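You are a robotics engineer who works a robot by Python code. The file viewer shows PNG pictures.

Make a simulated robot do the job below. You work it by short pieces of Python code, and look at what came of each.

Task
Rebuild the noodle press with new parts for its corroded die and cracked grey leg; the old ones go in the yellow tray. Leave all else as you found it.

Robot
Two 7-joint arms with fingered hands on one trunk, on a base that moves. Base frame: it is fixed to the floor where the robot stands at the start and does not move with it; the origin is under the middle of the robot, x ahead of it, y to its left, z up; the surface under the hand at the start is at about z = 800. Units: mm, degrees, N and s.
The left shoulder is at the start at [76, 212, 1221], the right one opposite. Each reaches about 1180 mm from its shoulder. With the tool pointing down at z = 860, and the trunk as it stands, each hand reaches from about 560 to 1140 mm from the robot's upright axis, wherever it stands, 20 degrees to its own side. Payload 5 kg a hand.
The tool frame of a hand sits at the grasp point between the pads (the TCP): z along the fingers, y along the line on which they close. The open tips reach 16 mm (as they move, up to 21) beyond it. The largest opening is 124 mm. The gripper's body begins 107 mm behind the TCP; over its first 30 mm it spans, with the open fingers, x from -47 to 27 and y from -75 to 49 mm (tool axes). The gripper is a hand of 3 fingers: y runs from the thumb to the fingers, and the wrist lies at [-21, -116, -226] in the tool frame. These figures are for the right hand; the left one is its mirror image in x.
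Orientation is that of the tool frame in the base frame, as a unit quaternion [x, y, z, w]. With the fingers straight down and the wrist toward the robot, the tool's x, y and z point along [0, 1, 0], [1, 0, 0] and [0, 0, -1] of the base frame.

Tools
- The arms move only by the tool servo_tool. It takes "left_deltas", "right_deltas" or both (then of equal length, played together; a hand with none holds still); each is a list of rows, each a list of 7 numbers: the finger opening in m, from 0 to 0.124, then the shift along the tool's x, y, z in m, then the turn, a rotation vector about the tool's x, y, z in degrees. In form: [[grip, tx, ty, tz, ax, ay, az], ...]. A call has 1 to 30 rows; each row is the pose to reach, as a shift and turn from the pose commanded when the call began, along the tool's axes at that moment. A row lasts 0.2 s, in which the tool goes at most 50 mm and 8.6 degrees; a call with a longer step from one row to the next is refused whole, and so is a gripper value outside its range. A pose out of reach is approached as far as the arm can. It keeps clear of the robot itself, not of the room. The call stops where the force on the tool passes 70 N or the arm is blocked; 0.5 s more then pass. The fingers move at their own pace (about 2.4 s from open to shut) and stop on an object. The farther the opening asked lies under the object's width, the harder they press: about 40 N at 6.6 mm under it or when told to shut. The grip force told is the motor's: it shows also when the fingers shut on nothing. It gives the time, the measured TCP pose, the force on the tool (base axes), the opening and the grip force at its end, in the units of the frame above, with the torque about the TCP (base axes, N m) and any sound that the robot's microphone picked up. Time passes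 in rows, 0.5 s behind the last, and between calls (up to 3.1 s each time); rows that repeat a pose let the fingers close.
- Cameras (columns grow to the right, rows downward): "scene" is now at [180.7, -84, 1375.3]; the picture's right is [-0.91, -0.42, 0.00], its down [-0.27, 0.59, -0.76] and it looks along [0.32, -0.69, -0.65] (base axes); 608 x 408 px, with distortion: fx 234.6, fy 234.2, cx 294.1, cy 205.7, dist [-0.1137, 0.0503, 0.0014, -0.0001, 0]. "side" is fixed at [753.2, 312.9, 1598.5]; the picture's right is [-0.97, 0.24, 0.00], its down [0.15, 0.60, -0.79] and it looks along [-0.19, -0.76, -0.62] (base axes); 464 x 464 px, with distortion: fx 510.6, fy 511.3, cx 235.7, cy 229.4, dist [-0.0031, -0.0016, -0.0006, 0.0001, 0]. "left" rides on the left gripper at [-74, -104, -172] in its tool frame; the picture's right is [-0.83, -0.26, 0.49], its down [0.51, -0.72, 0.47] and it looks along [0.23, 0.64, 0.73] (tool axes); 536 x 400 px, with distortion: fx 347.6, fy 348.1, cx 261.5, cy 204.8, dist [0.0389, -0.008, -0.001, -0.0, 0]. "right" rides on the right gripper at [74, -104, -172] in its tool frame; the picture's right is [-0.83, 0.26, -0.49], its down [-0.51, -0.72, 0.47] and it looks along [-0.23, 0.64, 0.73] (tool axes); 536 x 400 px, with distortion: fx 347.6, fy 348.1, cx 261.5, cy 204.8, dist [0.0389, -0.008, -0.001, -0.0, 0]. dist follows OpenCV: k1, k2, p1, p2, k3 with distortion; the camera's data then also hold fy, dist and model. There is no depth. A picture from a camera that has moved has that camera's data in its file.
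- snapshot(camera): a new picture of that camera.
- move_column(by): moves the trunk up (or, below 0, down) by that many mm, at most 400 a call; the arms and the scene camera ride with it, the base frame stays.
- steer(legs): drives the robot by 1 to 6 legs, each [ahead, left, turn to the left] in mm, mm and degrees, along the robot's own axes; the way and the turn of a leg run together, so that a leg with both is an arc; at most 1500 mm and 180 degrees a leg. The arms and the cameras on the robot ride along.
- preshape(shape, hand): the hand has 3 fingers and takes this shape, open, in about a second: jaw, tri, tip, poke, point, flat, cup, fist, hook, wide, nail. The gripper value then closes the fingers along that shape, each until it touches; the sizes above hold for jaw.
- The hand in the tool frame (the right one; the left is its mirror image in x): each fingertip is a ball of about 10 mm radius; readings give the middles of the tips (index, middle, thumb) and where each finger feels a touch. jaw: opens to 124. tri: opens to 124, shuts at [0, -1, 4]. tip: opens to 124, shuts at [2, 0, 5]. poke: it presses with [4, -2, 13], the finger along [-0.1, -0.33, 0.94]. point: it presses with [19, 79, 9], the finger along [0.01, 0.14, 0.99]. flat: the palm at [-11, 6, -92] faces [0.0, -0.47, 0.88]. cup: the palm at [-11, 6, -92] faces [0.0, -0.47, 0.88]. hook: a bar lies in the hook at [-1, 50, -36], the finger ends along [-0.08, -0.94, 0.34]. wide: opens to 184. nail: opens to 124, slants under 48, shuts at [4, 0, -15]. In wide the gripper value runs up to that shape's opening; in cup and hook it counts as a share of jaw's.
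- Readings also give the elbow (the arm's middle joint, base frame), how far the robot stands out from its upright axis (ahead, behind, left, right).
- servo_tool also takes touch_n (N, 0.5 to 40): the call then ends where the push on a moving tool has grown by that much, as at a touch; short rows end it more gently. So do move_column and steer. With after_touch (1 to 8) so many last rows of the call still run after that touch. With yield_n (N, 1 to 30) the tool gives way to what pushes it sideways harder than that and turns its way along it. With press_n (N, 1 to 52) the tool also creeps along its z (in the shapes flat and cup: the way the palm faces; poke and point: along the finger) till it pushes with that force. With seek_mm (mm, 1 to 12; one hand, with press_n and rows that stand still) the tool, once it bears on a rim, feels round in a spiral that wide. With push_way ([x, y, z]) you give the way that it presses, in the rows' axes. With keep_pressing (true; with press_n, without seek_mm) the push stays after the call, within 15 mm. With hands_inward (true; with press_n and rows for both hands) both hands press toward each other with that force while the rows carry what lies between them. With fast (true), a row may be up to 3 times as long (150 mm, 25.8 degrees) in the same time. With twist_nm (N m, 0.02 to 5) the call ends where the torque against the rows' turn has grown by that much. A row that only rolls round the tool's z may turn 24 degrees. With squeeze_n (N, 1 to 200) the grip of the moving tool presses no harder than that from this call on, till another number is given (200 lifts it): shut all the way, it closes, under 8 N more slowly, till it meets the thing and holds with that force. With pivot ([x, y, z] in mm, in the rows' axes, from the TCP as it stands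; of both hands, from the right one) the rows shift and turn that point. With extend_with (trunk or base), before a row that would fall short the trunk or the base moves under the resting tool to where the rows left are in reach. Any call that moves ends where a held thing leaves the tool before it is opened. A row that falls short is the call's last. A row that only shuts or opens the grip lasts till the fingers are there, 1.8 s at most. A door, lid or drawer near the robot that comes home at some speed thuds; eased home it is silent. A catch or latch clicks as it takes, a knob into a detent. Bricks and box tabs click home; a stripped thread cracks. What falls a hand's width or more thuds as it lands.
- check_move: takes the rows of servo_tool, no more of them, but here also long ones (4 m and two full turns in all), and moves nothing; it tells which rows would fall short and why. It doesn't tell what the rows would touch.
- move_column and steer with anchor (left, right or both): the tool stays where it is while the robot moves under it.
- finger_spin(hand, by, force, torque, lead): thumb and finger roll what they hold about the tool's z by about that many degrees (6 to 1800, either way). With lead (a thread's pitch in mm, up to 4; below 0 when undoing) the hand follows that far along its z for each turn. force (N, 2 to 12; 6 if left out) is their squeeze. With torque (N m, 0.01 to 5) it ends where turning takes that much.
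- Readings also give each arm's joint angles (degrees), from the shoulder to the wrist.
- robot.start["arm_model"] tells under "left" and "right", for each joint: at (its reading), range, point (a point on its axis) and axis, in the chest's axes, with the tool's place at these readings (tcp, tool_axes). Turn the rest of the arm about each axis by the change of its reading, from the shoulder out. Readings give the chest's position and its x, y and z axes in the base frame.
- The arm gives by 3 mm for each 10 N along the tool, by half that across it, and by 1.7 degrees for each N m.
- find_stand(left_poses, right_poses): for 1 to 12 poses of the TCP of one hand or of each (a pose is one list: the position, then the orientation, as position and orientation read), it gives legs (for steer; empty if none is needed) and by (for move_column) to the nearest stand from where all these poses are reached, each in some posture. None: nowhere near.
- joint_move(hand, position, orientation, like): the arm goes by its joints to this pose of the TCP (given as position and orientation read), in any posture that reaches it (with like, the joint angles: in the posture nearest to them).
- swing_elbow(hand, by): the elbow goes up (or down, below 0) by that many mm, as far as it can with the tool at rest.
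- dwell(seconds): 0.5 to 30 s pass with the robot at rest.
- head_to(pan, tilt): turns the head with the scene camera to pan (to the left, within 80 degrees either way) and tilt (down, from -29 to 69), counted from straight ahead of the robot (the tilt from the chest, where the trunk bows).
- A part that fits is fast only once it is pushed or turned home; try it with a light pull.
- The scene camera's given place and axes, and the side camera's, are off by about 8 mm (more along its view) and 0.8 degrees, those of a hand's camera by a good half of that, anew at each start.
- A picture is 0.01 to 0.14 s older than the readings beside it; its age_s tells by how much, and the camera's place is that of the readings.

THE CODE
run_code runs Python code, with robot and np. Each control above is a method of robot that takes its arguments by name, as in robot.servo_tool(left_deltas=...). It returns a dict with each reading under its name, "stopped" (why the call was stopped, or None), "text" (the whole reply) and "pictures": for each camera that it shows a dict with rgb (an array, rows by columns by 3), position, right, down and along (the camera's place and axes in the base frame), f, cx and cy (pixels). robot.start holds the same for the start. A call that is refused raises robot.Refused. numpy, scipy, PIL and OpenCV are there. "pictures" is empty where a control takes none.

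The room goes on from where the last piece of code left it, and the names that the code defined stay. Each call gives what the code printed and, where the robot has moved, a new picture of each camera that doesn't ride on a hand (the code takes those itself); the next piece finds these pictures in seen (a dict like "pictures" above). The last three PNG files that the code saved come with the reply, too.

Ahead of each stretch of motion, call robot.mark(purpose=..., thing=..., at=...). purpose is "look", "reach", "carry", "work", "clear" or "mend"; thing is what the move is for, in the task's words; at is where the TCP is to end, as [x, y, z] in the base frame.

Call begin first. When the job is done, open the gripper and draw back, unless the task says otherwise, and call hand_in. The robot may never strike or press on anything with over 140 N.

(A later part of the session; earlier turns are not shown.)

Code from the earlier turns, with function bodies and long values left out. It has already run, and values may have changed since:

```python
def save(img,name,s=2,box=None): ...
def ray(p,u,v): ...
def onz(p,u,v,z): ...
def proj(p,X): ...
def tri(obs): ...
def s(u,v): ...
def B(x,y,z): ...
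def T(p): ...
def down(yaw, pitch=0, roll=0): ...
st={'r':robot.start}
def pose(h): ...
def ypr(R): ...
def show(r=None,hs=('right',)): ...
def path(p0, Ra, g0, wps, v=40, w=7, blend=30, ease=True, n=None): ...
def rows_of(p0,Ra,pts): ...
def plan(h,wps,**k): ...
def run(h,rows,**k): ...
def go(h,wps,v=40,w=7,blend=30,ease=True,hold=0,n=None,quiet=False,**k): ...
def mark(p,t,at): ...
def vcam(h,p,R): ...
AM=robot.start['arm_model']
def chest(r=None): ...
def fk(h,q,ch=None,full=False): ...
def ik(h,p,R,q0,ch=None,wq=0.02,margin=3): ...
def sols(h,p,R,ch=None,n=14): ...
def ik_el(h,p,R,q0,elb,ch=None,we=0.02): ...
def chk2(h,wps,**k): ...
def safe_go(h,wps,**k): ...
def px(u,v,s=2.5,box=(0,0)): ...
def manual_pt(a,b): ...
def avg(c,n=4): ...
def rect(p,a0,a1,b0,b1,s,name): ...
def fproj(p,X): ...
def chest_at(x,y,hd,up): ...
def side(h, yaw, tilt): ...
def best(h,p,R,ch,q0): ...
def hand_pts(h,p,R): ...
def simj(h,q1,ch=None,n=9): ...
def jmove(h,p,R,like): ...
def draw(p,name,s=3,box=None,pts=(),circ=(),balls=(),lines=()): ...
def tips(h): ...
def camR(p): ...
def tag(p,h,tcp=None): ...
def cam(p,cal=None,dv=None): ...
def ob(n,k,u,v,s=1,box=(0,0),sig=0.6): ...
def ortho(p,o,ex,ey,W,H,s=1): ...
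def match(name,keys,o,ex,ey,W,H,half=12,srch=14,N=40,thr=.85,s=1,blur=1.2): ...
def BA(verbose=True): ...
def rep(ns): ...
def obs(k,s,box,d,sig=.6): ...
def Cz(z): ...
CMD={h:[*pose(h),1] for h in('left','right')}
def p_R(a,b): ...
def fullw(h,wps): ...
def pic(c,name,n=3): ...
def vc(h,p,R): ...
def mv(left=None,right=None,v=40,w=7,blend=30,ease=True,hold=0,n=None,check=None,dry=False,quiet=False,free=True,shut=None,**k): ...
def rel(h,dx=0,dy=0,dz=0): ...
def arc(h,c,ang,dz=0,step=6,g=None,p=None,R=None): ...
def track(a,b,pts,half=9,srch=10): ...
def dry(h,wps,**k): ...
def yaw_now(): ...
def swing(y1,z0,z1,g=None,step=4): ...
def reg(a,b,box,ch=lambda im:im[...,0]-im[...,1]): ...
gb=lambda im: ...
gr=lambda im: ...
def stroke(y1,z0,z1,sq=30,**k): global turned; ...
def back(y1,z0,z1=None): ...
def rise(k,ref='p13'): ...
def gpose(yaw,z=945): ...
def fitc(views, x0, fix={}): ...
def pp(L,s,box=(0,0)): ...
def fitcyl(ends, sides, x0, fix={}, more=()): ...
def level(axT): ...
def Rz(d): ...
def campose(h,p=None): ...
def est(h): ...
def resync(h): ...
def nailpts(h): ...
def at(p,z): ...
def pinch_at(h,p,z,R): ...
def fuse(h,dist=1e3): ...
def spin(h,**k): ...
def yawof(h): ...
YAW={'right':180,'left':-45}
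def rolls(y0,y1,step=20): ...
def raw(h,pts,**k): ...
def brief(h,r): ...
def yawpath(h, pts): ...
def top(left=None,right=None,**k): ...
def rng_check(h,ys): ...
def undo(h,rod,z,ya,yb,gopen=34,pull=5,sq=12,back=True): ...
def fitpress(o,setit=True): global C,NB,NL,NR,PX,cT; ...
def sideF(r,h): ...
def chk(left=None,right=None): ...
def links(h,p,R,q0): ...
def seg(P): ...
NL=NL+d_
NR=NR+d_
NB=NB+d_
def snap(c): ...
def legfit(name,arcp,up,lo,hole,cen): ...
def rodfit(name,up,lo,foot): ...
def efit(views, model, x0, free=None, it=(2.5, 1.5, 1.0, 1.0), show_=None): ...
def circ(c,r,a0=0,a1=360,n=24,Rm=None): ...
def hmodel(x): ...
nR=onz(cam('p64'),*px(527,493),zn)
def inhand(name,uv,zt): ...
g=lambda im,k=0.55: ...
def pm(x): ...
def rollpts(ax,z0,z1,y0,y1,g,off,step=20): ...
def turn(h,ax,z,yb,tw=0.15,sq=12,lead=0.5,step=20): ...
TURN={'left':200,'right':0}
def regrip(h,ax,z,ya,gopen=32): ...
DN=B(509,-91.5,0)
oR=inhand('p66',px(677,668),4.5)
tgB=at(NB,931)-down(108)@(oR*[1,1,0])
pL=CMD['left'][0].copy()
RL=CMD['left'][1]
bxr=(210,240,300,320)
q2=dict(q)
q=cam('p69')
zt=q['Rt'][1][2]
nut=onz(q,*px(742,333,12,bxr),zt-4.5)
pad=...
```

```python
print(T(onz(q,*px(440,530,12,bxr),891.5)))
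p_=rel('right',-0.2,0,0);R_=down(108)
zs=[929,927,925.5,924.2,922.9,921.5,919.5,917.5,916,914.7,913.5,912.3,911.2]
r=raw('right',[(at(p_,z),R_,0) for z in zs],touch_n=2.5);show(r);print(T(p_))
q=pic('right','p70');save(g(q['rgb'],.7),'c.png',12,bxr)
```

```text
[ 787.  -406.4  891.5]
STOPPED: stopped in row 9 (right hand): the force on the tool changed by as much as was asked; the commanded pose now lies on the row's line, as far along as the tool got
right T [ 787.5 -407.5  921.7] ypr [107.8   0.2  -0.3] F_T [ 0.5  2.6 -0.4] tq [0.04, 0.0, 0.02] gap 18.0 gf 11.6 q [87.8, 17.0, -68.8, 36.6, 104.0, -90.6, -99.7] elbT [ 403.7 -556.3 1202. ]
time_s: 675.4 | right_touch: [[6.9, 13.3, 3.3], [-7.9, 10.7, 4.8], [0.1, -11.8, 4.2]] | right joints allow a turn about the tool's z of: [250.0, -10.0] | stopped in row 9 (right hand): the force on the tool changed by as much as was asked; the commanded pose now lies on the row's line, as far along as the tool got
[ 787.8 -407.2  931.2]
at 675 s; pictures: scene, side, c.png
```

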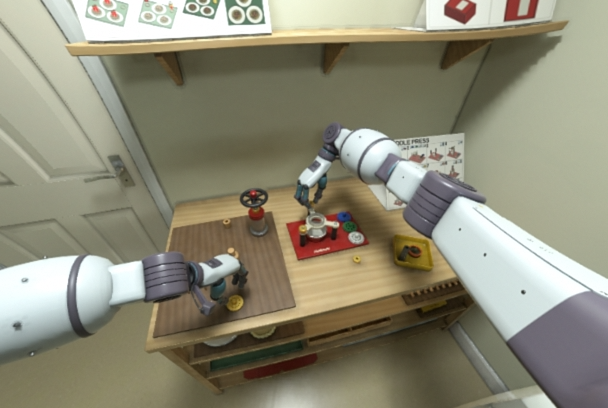

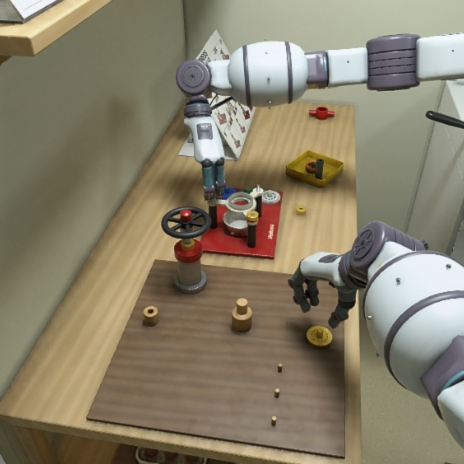

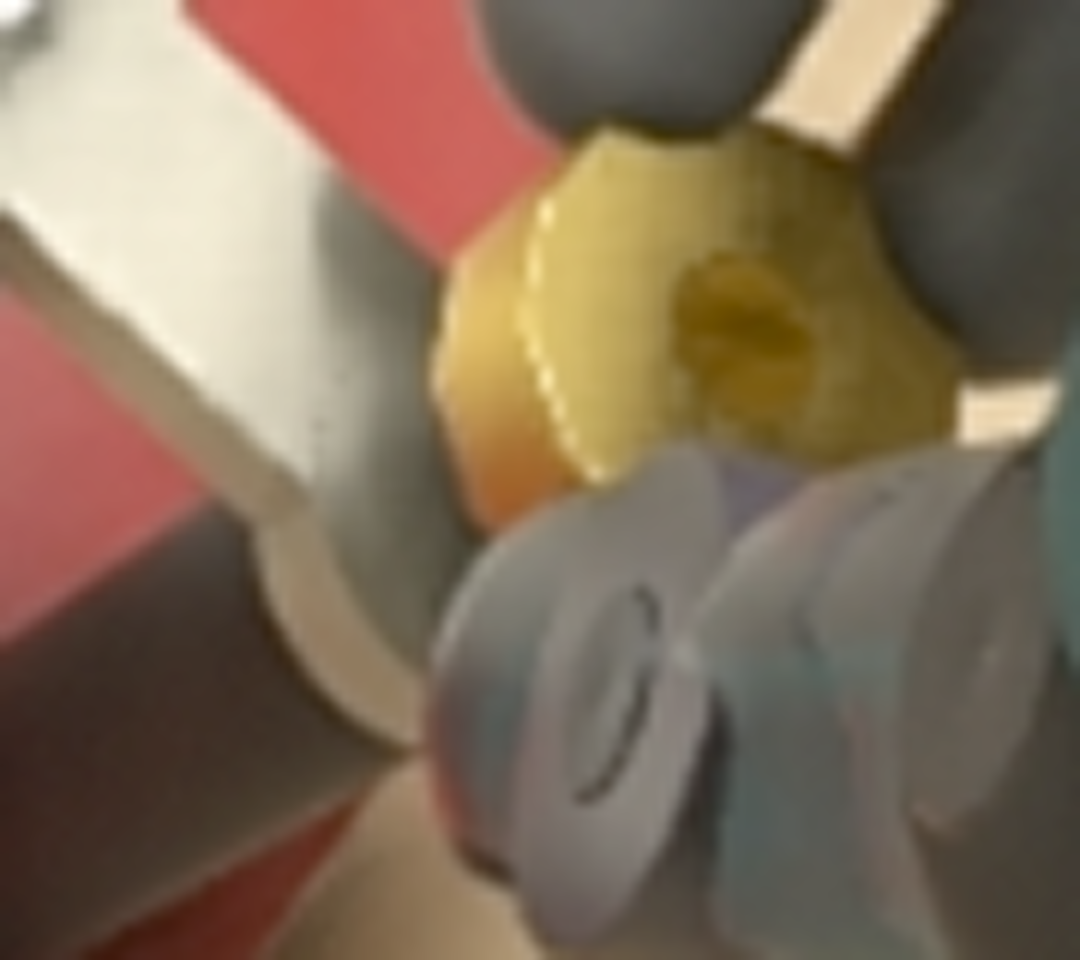

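```python
p_=rel('right',0.1,0.8,0);z0=p_[2];print(T(p_))
zs=[z0-.5,z0-2,z0-4,z0-5.5,z0-6.8,z0-8,z0-9.2,z0-10.4,z0-11.5]
r=raw('right',[(at(p_,z),R_,0) for z in zs],touch_n=3.5);show(r)
q=pic('right','p71');save(g(q['rgb'],.7),'c.png',12,bxr)
```

```text
[ 788.  -406.1  922. ]
STOPPED: stopped in row 9 (right hand): the force on the tool changed by as much as was asked; the commanded pose now lies on the row's line, as far along as the tool got
right T [ 787.2 -406.1  914.7] ypr [107.7   0.1  -0.2] F_T [0.3 0.3 0.4] tq [-0.02, 0.02, 0.0] gap 18.0 gf 12.2 q [87.4, 16.5, -68.7, 35.7, 103.6, -90.4, -100.3] elbT [ 406.8 -547.7 1197.7]
time_s: 677.7 | right_touch: [[7.5, 12.9, 4.2], [-7.8, 11.7, 3.6], [-0.2, -12.7, 3.6]] | right joints allow a turn about the tool's z of: [250.0, -10.0] | stopped in row 9 (right hand): the force on the tool changed by as much as was asked; the commanded pose now lies on the row's line, as far along as the tool got
at 678 s; pictures: scene, side, c.png
```

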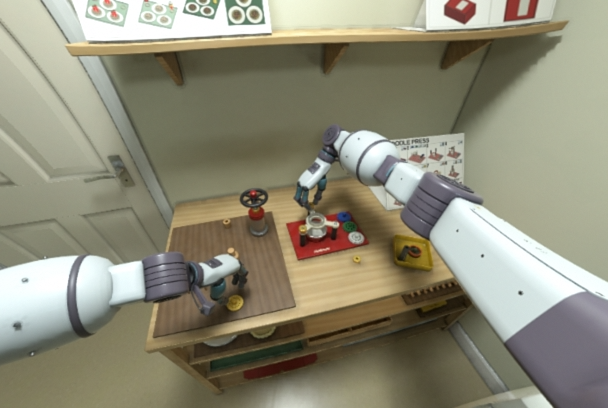

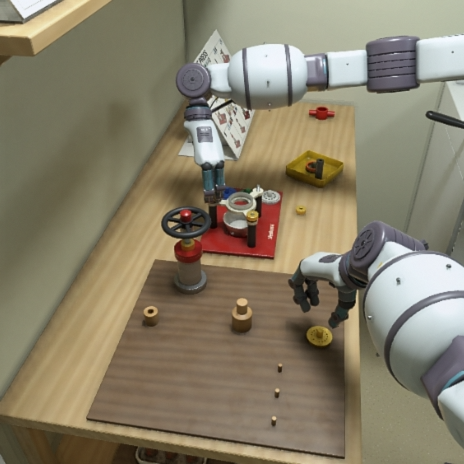

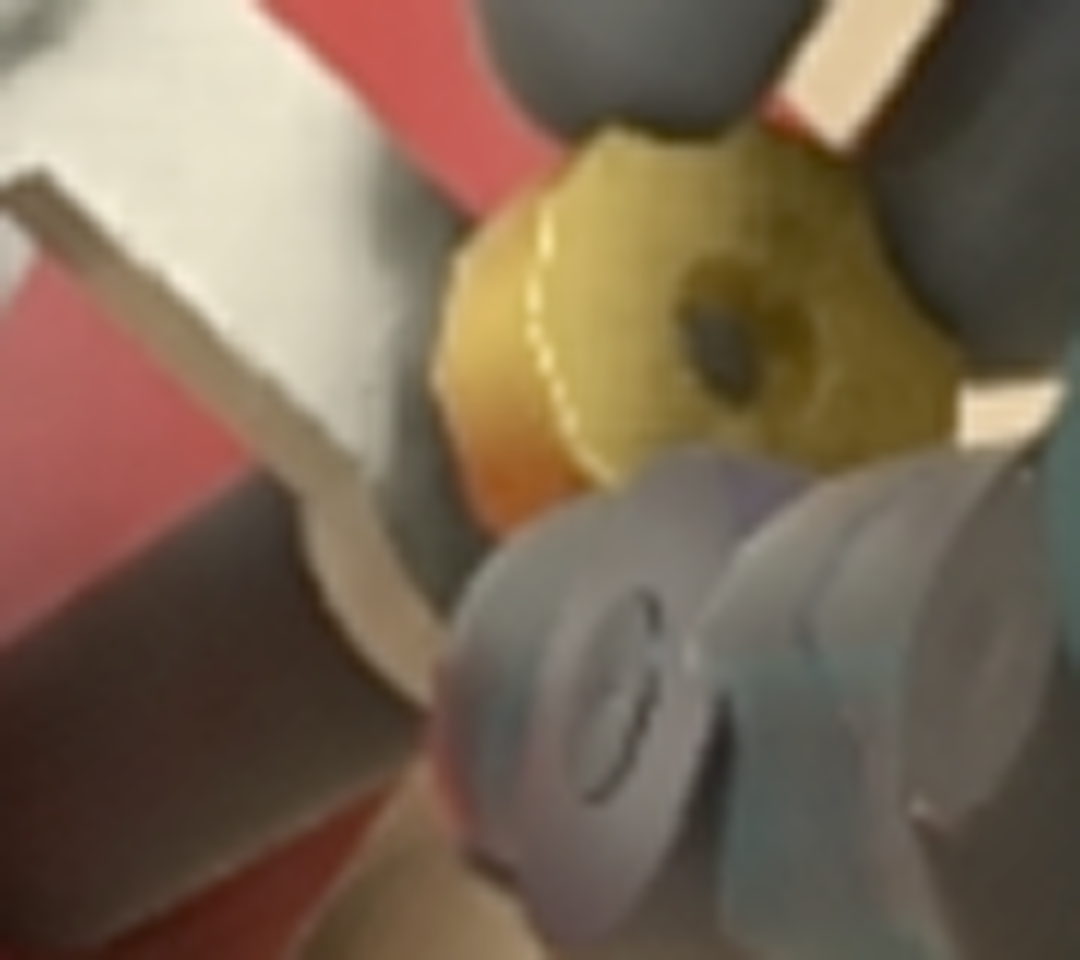

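```python
YAW['right']=ypr(CMD['right'][1])[0]
rng_check('right',[-100,-115,-128])
qq=np.array(st['r']['right_joint angles'])
for y in range(100,-131,-23):
    qq,e,P_,c_=links('right',at(NB,912),down(y),qq);print(y,qq.round(0),round(e,1),T(P_[1]).round(0),T(P_[2]).round(0))
```

```text
-100 every row is in reach
-115 every row is in reach
-128 every row is in reach
100 [ 86.  20. -68.  42. 103. -85. -91.] 0.0 [ 391. -574. 1187.] [ 828. -516. 1137.]
77 [ 82.  27. -67.  58.  99. -70. -65.] 0.0 [ 353. -631. 1168.] [ 781. -523. 1137.]
54 [ 80.  33. -68.  70.  87. -57. -35.] 0.0 [ 322. -668. 1160.] [ 736. -511. 1137.]
31 [ 77.  35. -66.  79.  66. -54.  -0.] 0.0 [ 303. -682. 1147.] [ 698. -483. 1137.]
8 [ 74.  34. -64.  85.  45. -61.  32.] 0.0 [ 298. -675. 1127.] [ 675. -443. 1137.]
-15 [ 72.  31. -63.  86.  30. -74.  57.] 0.0 [ 308. -650. 1111.] [ 669. -396. 1137.]
-38 [ 72.  25. -61.  83.  22. -89.  76.] 0.0 [ 327. -613. 1100.] [ 682. -351. 1137.]
-61 [  73.   19.  -60.   77.   18. -102.   93.] 0.0 [ 350. -566. 1096.] [ 712. -314. 1137.]
-84 [  76.   14.  -61.   67.   21. -112.  111.] 0.0 [ 378. -527. 1115.] [ 753. -292. 1137.]
-107 [  89.   11.  -82.   53.   50. -112.  138.] 0.0 [ 419. -506. 1198.] [ 800. -288. 1137.]
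-130 [  94.    5.  -91.   37.   68. -112.  154.] 0.0 [ 438. -453. 1229.] [ 845. -303. 1137.]
at 678 s; pictures: scene, side
```

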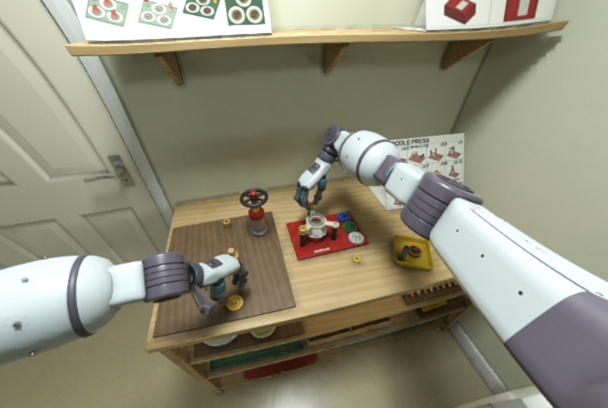

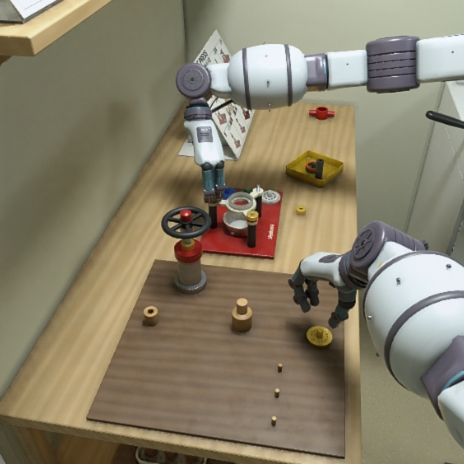

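```python
oR=inhand('p71',px(748,337,12,bxr),4.5)
axB=CMD['right'][0]+CMD['right'][1]@(oR*[1,1,0]);print(T(axB),T(NB),oR)
axB=(axB+NB)/2
z_=CMD['right'][0][2];y0=YAW['right']
mark('work','thumb nut',at(axB,910))
pts=[(CMD['right'][0],down(y0),0)]+rollpts(axB,z_,z_,y0,-78,0,oR,18);YAW['right']=-78.
r=raw('right',pts+[pts[-1]]*2,press_n=2.5,twist_nm=0.2);brief('right',r);print(r.get('right_touch'),T(est('right')[0]),T(CMD['right'][0]))
TURN['right']=186
q=pic('right','p72');save(g(q['rgb'],.7),'c.png',12,bxr)
```

```text
[ 787.3 -404.3  914.7] [ 786.7 -405.3  905.7] [-0.3  2.   4.5]
right T [ 785.6 -407.3  914.4] yaw 11.3 mF [1.9 1.3 0.9] tq [0.07, 0.02, -0.02] gap 18.3 t 679.9 stopped in row 9 (right hand): the torque grew by the amount asked; the commanded pose is now the measured one []
[[6.9, 13.0, 3.9], [-7.7, 11.8, 4.3], [1.1, -10.1, 3.3]] [ 786.  -407.1  913.9] [ 786.  -407.1  913.9]
at 680 s; pictures: scene, side, c.png
```

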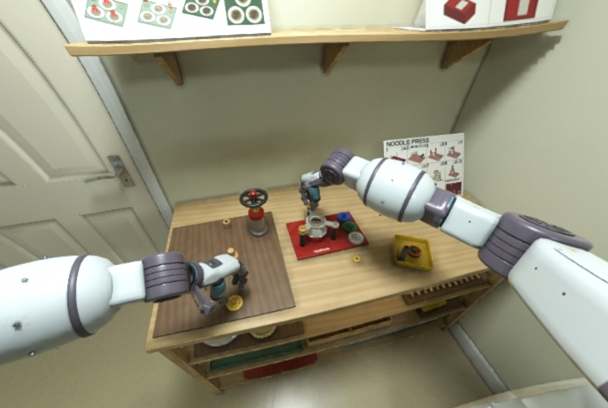

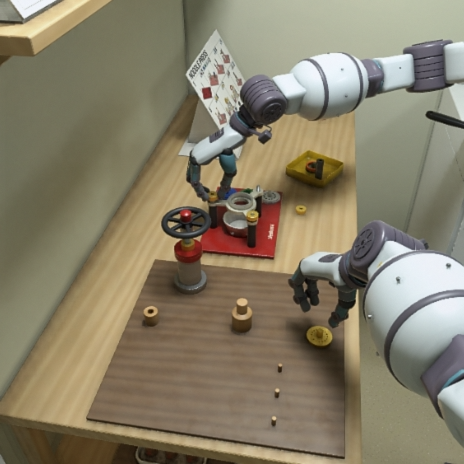

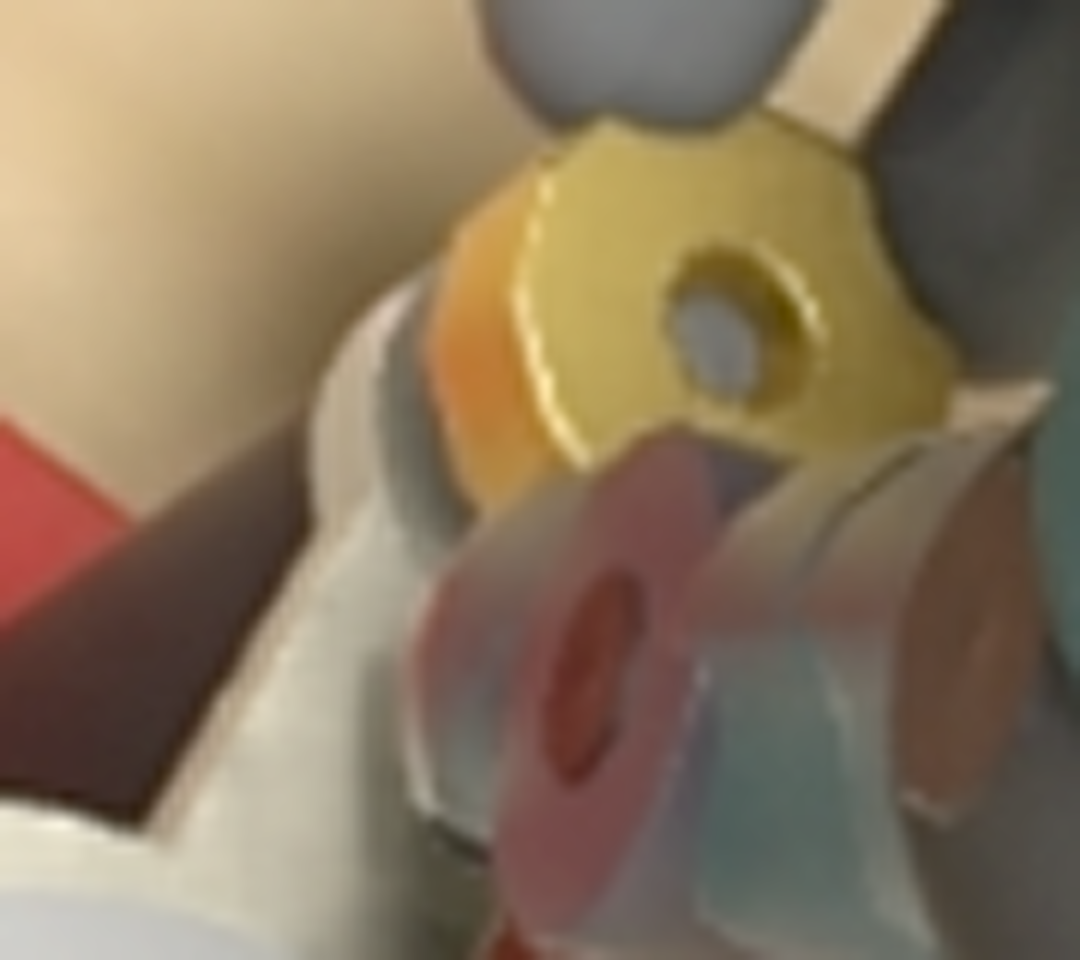

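```python
TURN['right']=97;y0=YAW['right']=ypr(CMD['right'][1])[0]
axB=B(786.9,-405.8,0);z_=CMD['right'][0][2]
pts=[(at(axB,z_)-down(y0)@np.array([0,1.,0]),down(y0),0)]+rollpts(axB,z_,z_,y0,-78,0,(0,1),14);YAW['right']=-30.
r=raw('right',pts+[pts[-1]]*2,press_n=2.5,twist_nm=0.2);brief('right',r);print(r.get('right_touch'),T(est('right')[0]),T(CMD['right'][0]))
if not r['stopped']: YAW['right']=-78.
TURN['right']+=y0-YAW['right']
q=pic('right','p73');save(g(q['rgb'],.7),'c.png',12,bxr)
```

```text
right T [ 787.1 -404.9  912.8] yaw -78.2 mF [ 2.7 -1.6  2.9] tq [0.02, 0.01, 0.03] gap 18.3 t 682.3 None []
[[6.3, 13.3, 4.9], [-8.4, 12.0, 5.1], [0.9, -11.5, 3.3]] [ 787.4 -404.2  913.4] [ 786.7 -404.8  913.9]
at 682 s; pictures: scene, side, c.png
```

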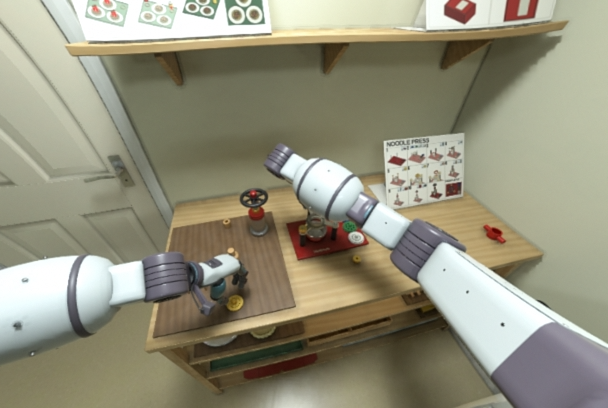

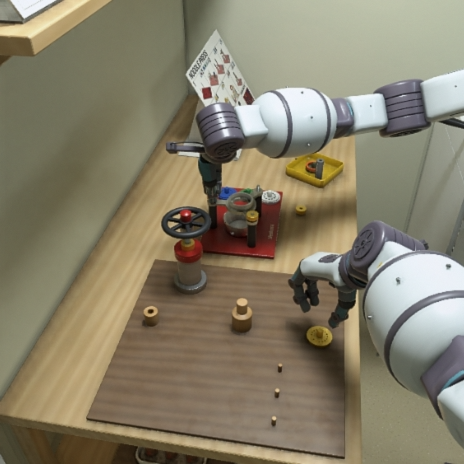

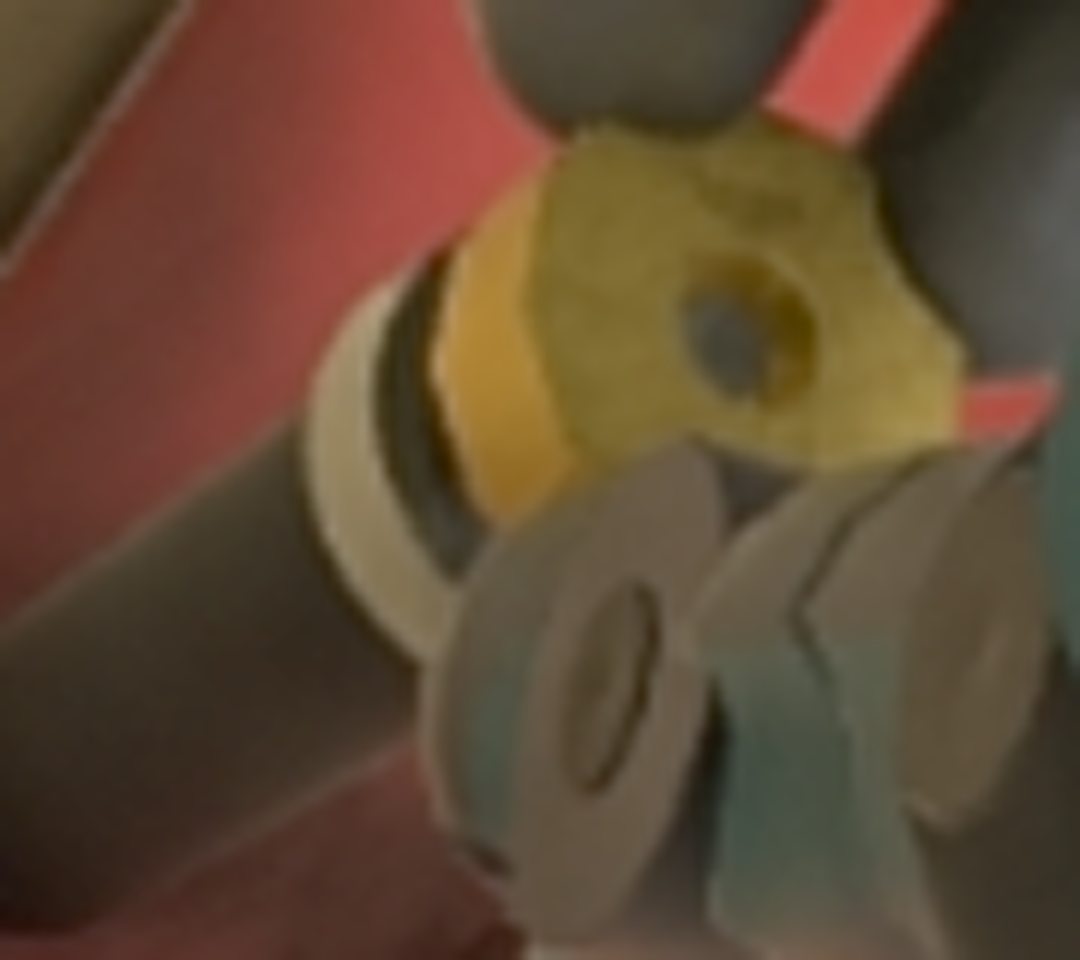

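```python
CMD['right'][0][2]=912.5
for i in range(3):
    r=regrip('right',axB,911.9,108)
    if r['stopped']: break
    r=turn('right',axB,911.9,-78,tw=0.2,step=17)
    if r['stopped'] or sideF(r,'right')>8: break
q=pic('right','p74');save(g(q['rgb'],.7),'c.png',12,bxr);print(r.get('right_touch'))
```

```text
back: est-CMD [-1.8  0.5 -0.4] F [-0.4 -1.   0. ] None
right T [ 787.5 -404.4  911.3] yaw -78.0 mF [ 2.5 -0.5 -0.2] tq [0.01, -0.06, 0.07] gap 16.5 t 690.4 None []
  turned 372
  back: est-CMD [-1.   0.1  0.3] F [-0.4 -0.4 -1.2] None
right T [ 787.6 -404.5  910.8] yaw -77.8 mF [ 2.8 -1.9 -0. ] tq [-0.03, -0.06, 0.05] gap 18.5 t 698.3 None []
  turned 558
  back: est-CMD [-0.5  1.1 -0.4] F [0.2 0.1 0.1] None
right T [ 786.7 -405.7  911.7] yaw -77.9 mF [ 2.4 -3.6  0.3] tq [-0.04, -0.02, 0.01] gap 18.3 t 706.9 None []
  turned 744
[[7.0, 12.1, 5.2], [-6.1, 11.6, 3.6], [0.6, -12.4, 3.7]]
at 707 s; pictures: scene, side, c.png
```

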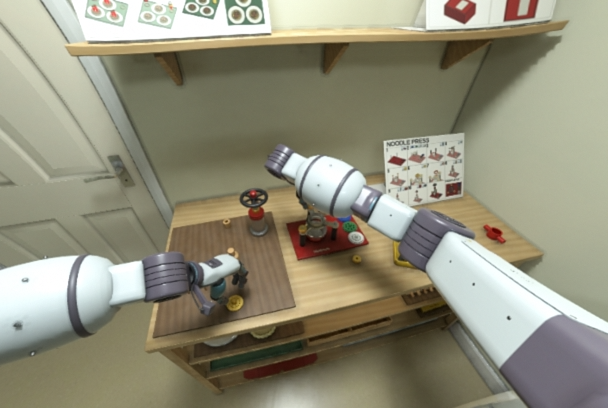

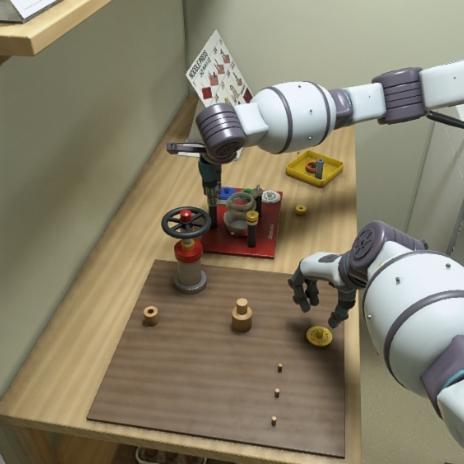

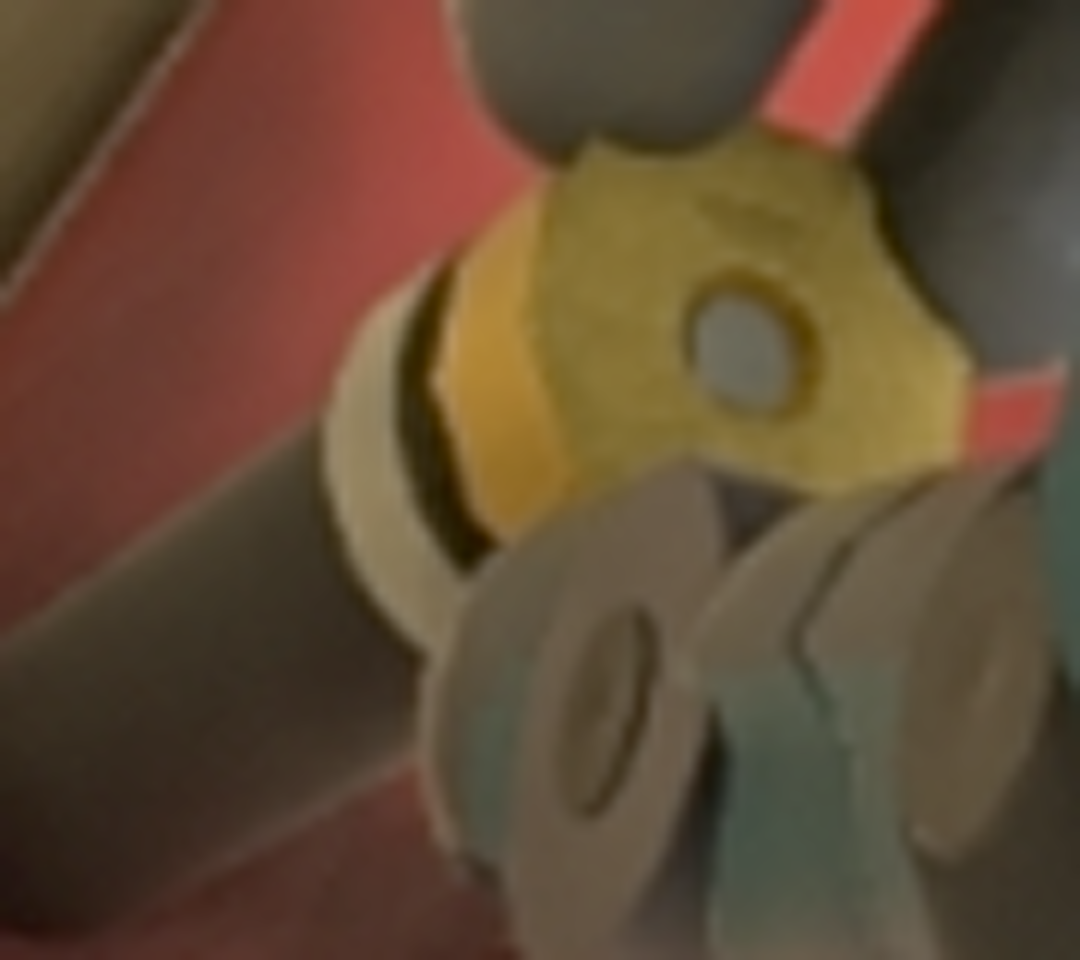

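```python
axB=axB+B(0.4,-0.4,0)
for i,z in enumerate([911.2,910.9,910.7,910.6,910.6]):
    r=regrip('right',axB,z,108)
    if r['stopped']: break
    r=turn('right',axB,z,-78,tw=0.18,step=17,lead=0.3)
    if r['stopped'] or sideF(r,'right')>8 or abs(r['right_wrist_torque'][2])>0.14: break
q=pic('right','p75');save(g(q['rgb'],.7),'c.png',12,bxr);print(r.get('right_touch'))
```

```text
back: est-CMD [-0.5  1.   0.1] F [-0.1 -0.1  0.7] None
right T [ 787.5 -404.4  910.3] yaw -77.9 mF [-4.1 -2.3  0.1] tq [0.03, 0.03, 0.02] gap 17.0 t 715.4 None []
  turned 930
  back: est-CMD [-1.   0.5 -0.5] F [-1.   0.   0.7] None
right T [ 786.8 -405.7  909.2] yaw -78.1 mF [ 0.7 -2.6  0.4] tq [-0.04, 0.01, 0.03] gap 16.6 t 723.5 None []
  turned 1116
  back: est-CMD [ 0.1  1.3 -0.9] F [ 0.1 -0.6 -0.7] None
right T [ 787.2 -404.6  911. ] yaw -77.8 mF [-1.6 -2.  -0.4] tq [-0.01, -0.01, 0.05] gap 18.5 t 732.0 None []
  turned 1302
  back: est-CMD [ 0.4  1.  -1.7] F [ 0.8 -0.8  0. ] None
right T [ 786.4 -404.4  910.5] yaw -77.9 mF [-2.3 -3.4 -0. ] tq [0.02, 0.0, -0.01] gap 17.5 t 740.3 None []
  turned 1488
  back: est-CMD [ 0.3  2.2 -1.1] F [ 0.9  0.2 -0.9] None
right T [ 788.6 -405.3  911.4] yaw -25.0 mF [7.3 2.6 1.7] tq [0.02, -0.05, 0.03] gap 16.9 t 747.9 stopped in row 12 (right hand): the torque grew by the amount asked; the commanded pose is now the measured one []
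  turned 1621
[[7.8, 10.7, 7.1], [-9.0, 10.4, 5.7], [2.7, -12.5, 7.0]]
at 748 s; pictures: scene, side, c.png
```

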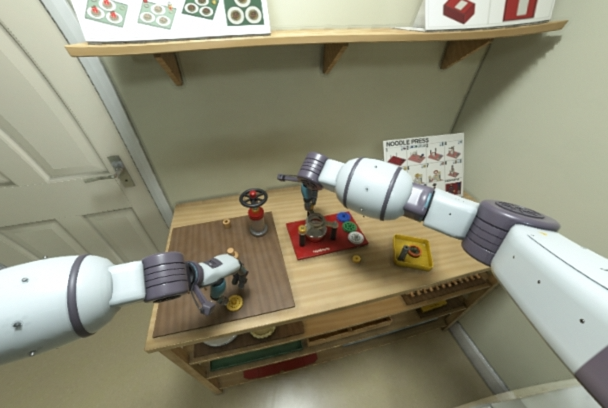

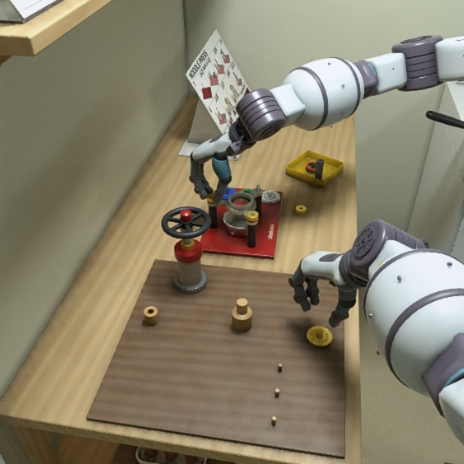

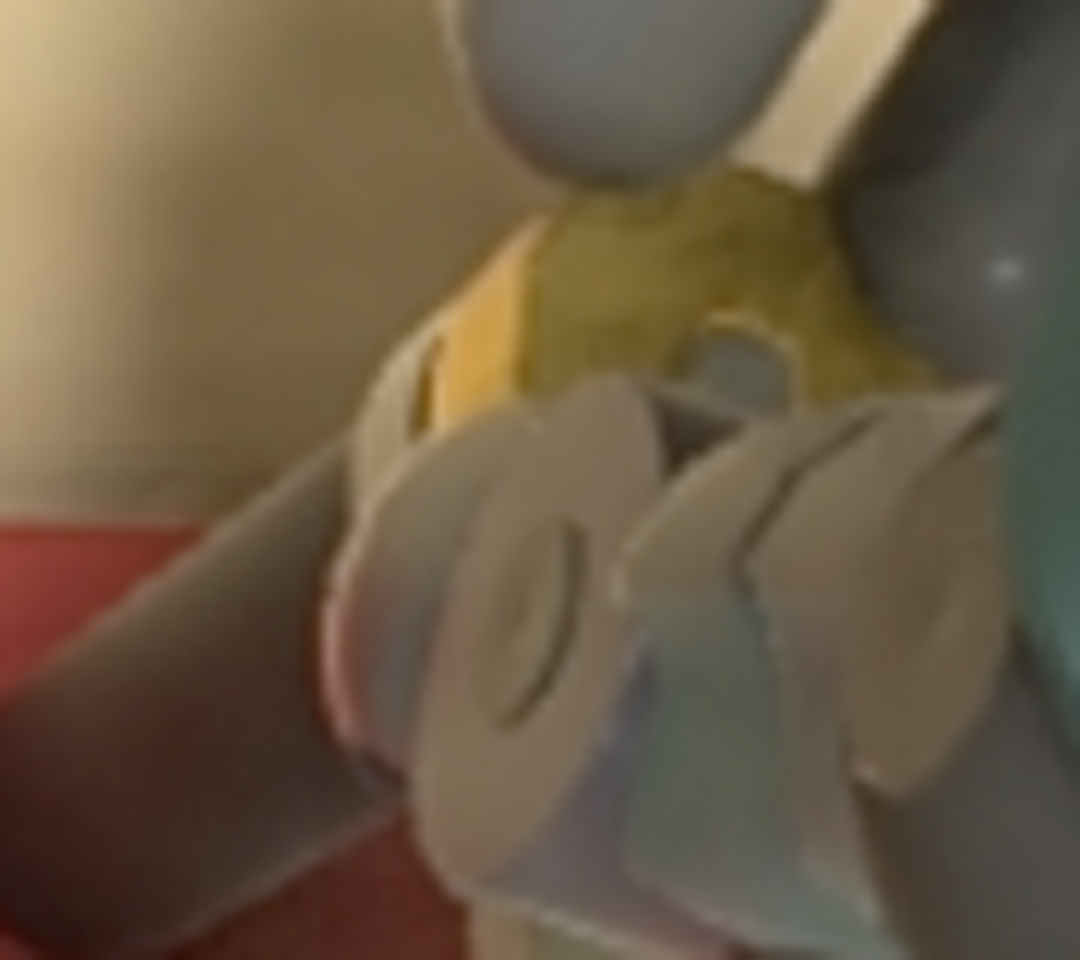

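```python
y0=YAW['right']=ypr(CMD['right'][1])[0]
p0,R0_=CMD['right'][:2]
p1=at(B(786.8,-405.6,0),910.0)-down(y0)@np.array([0,1.,0])
r=raw('right',[(p0,R0_,0),(p0,R0_,30),(p1,down(y0),30),(p1,down(y0),30)]);print(T(est('right')[0]),T(p1))
pts=[(p1,down(y0),30),(p1,down(y0),0)]+[(p1,down(y0-a),0) for a in (0,5,10,15,20,25,30,30,30)]
r=raw('right',pts,twist_nm=0.17,squeeze_n=12);brief('right',r);print(r.get('right_touch'));YAW['right']=ypr(CMD['right'][1])[0]
q=pic('right','p76');save(g(q['rgb'],.7),'c.png',12,bxr)
```

```text
[ 783.2 -404.3  909.8] [ 785.9 -405.2  910. ]
right T [ 785.5 -403.1  909.1] yaw -55.0 mF [2.4 1.6 0.5] tq [0.02, -0.04, 0.18] gap 21.0 t 752.9 stopped in row 10 (right hand): the torque grew by the amount asked; the commanded pose is now the measured one []
[[7.0, 14.0, 3.9], [-8.4, 12.5, 5.5], [-1.1, -10.8, 4.4]]
at 753 s; pictures: scene, side, c.png
```

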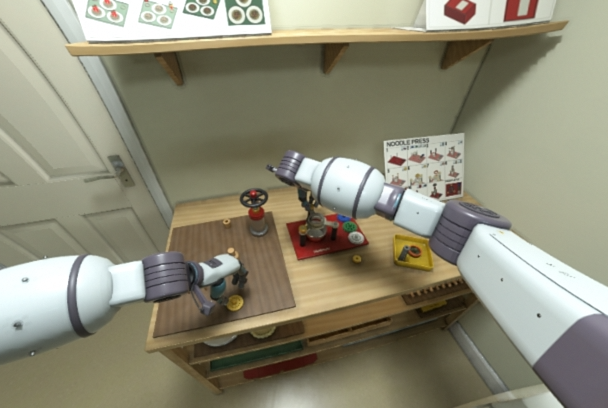

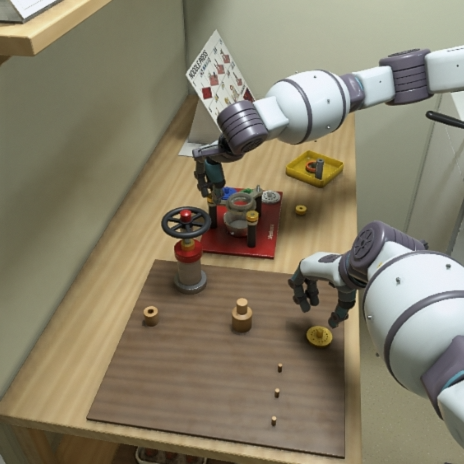

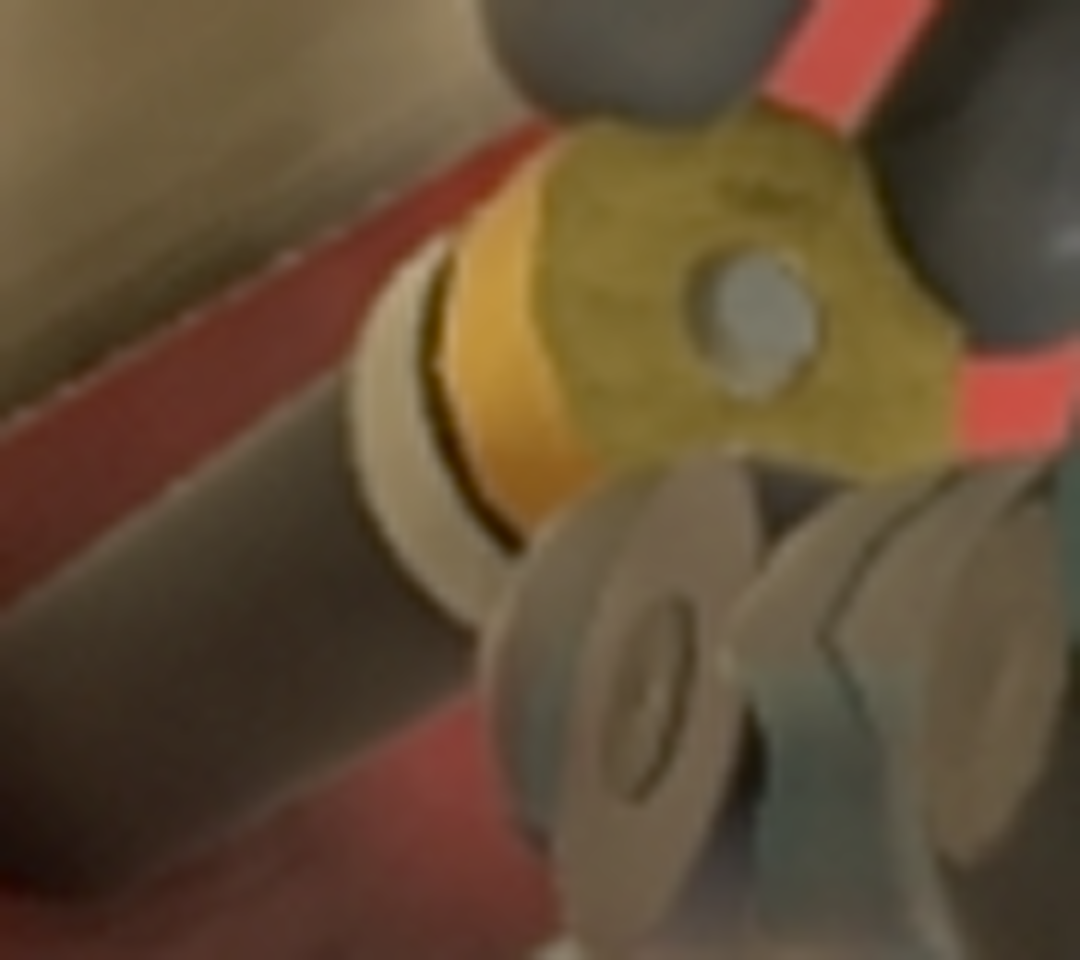

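```python
p0,R0_=CMD['right'][:2]
mark('clear','thumb nut',at(p0,945))
r=raw('right',[(p0,R0_,0),(p0,R0_,34)]);resync('right')
mark('reach','thumb nut',at(nR,818.3))
r=top(right=[(at(p0,955),YAW['right']+5,36),(B(660,-490,955),5,38),(at(nR,885),45,38),(at(nR,848),50,38)],v=34,hold=1)
q=pic('right','p77');draw(q,'a.png',2.5,circ=[(at(nR,814.2),13.5)],pts=[NL,NR,NB])
print(T(est('right')[0]),T(CMD['right'][0]))
```

```text
right T [ 573.7 -516.9  847.8] ypr [49.9  0.1 -0.2] F_T [-0.1 -0.4 -0.8] tq [0.01, -0.01, 0.04] gap 37.3 gf 0.0 q [75.6, 61.9, -82.3, 100.7, 88.2, -38.9, -26.7] elbT [ 141.7 -818.8 1208.6]
time_s: 758.2 | right joints allow a turn about the tool's z of: [170.0, -160.0]
[ 573.9 -517.   847.9] [ 574.2 -518.4  848. ]
at 758 s; pictures: scene, side, a.png
```

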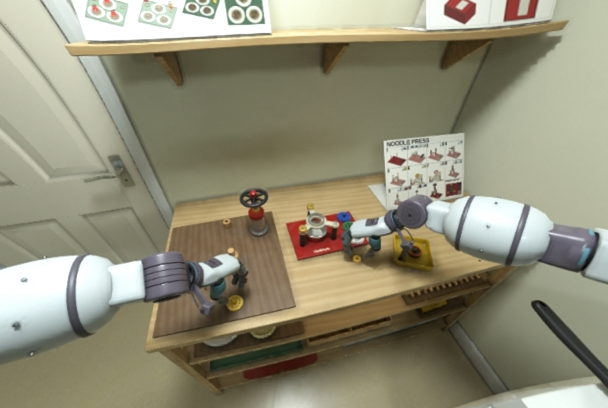

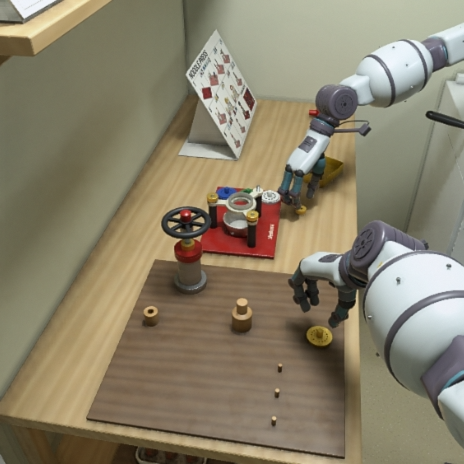

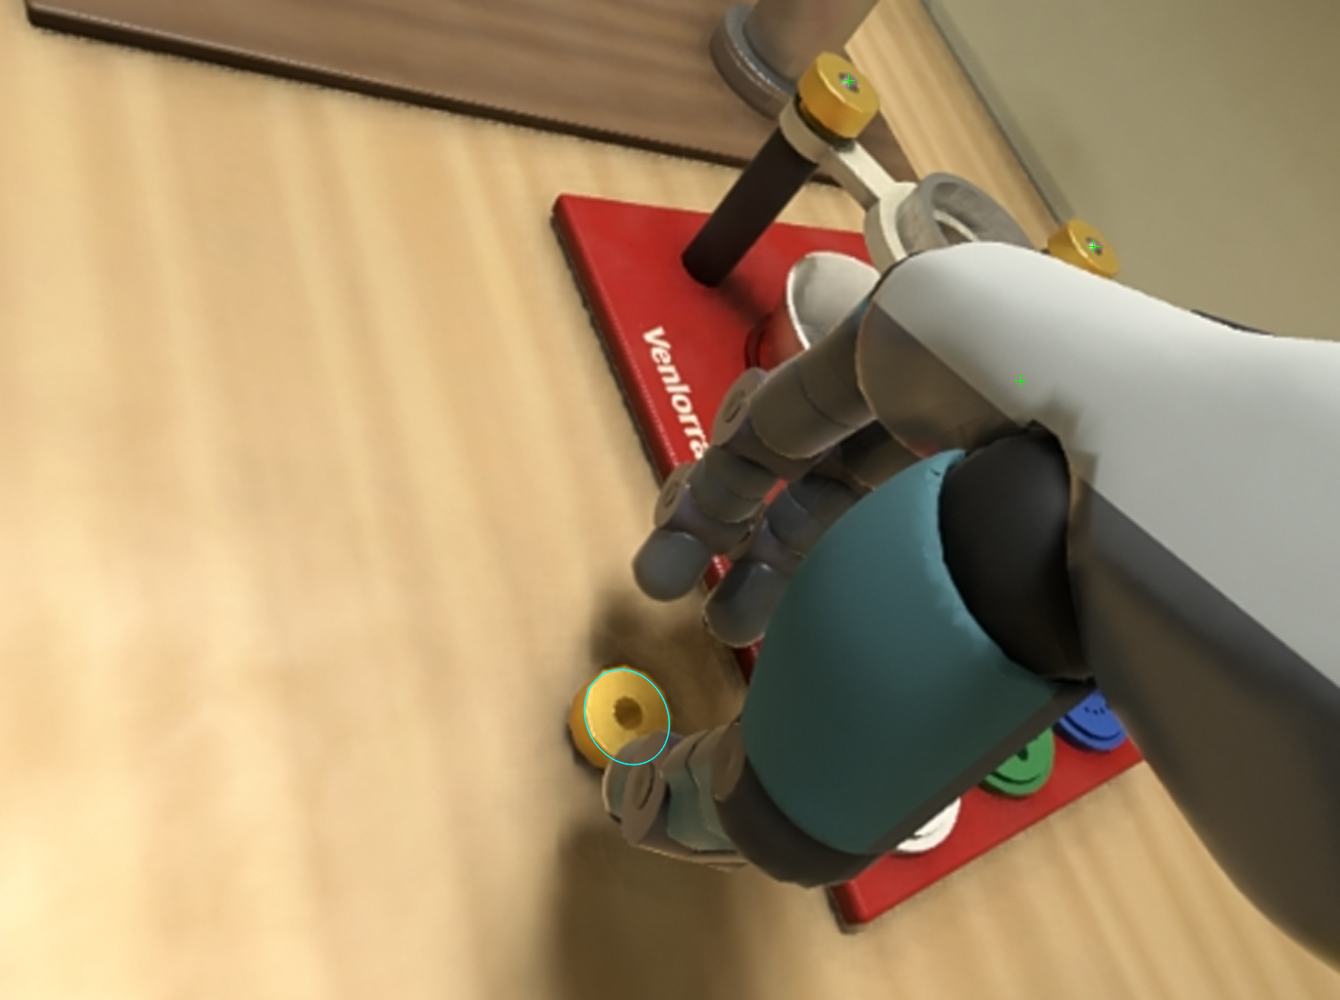

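```python
nR=onz(cam('p77'),*px(627,713),814.2);print(T(nR))
pg=nR-down(50)@np.array([0,1.,0])
r=top(right=[(at(pg,830),50,36),(at(pg,818.3),50,34)],v=10,touch_n=4,quiet=True);brief('right',r)
if not r['stopped']:
    P_=CMD['right'][:2];r=raw('right',[(*P_,34),(*P_,0),(*P_,0),(*P_,0)],squeeze_n=12);brief('right',r);print(r.get('right_touch'))
    zg=est('right')[0][2];print(zg)
    if 13<r['right_finger_gap']<22:
        tgR=at(NR,930)-down(156)@np.array([0.3,1.8,0])
        mark('carry','thumb nut',at(tgR,914))
        r=top(right=[(at(pg,900),65,0),(B(640,-490,950),115,0),(at(tgR,942),156,0),(at(tgR,930),156,0)],v=30,hold=2)
        q=pic('right','p78');q2=dict(q);q2['rgb']=g(q['rgb'],.7);draw(q2,'a.png',2.5,pts=[NL,NR,NB],circ=[(at(NR,891.5),12.9),(Cz(902.8),29.7)]);save(g(q['rgb'],.7),'c.png',12,bxr)
        print(T(est('right')[0]),T(CMD['right'][0]))
```

```text
[ 574.4 -517.9  814.2]
right T [ 573.6 -518.8  819.6] yaw 49.7 mF [-0.   0.1  0.3] tq [0.01, -0.01, 0.0] gap 36.2 t 759.9 None []
right T [ 573.4 -518.8  819.4] yaw 49.9 mF [ 0.1 -0.   0.1] tq [0.01, 0.02, -0.01] gap 18.4 t 761.8 None []
[[7.1, 11.3, 4.8], [-6.7, 10.9, 5.1], [0.3, -13.1, 3.3]]
818.8611298000147
right T [ 684.7 -468.5  928.9] ypr [155.8  -0.2  -0.2] F_T [ 0.2 -0.4  0.2] tq [0.02, -0.02, 0.01] gap 16.7 gf 12.4 q [91.5, 26.3, -84.2, 55.4, 106.2, -107.5, -132.2] elbT [ 378.8 -622.4 1226.5]
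time_s: 765.6 | left_mean force: [-0.29, -0.09, -0.65] | right_mean force: [0.13, 0.11, -0.9] | right_touch: [[7.0, 10.3, 4.9], [-8.2, 12.3, 4.5], [-0.4, -12.5, 3.1]] | right joints allow a turn about the tool's z of: [290.0, -50.0]
[ 684.3 -469.   929.6] [ 684.6 -468.9  929.9]
at 766 s; pictures: scene, side, a.png, c.png
```

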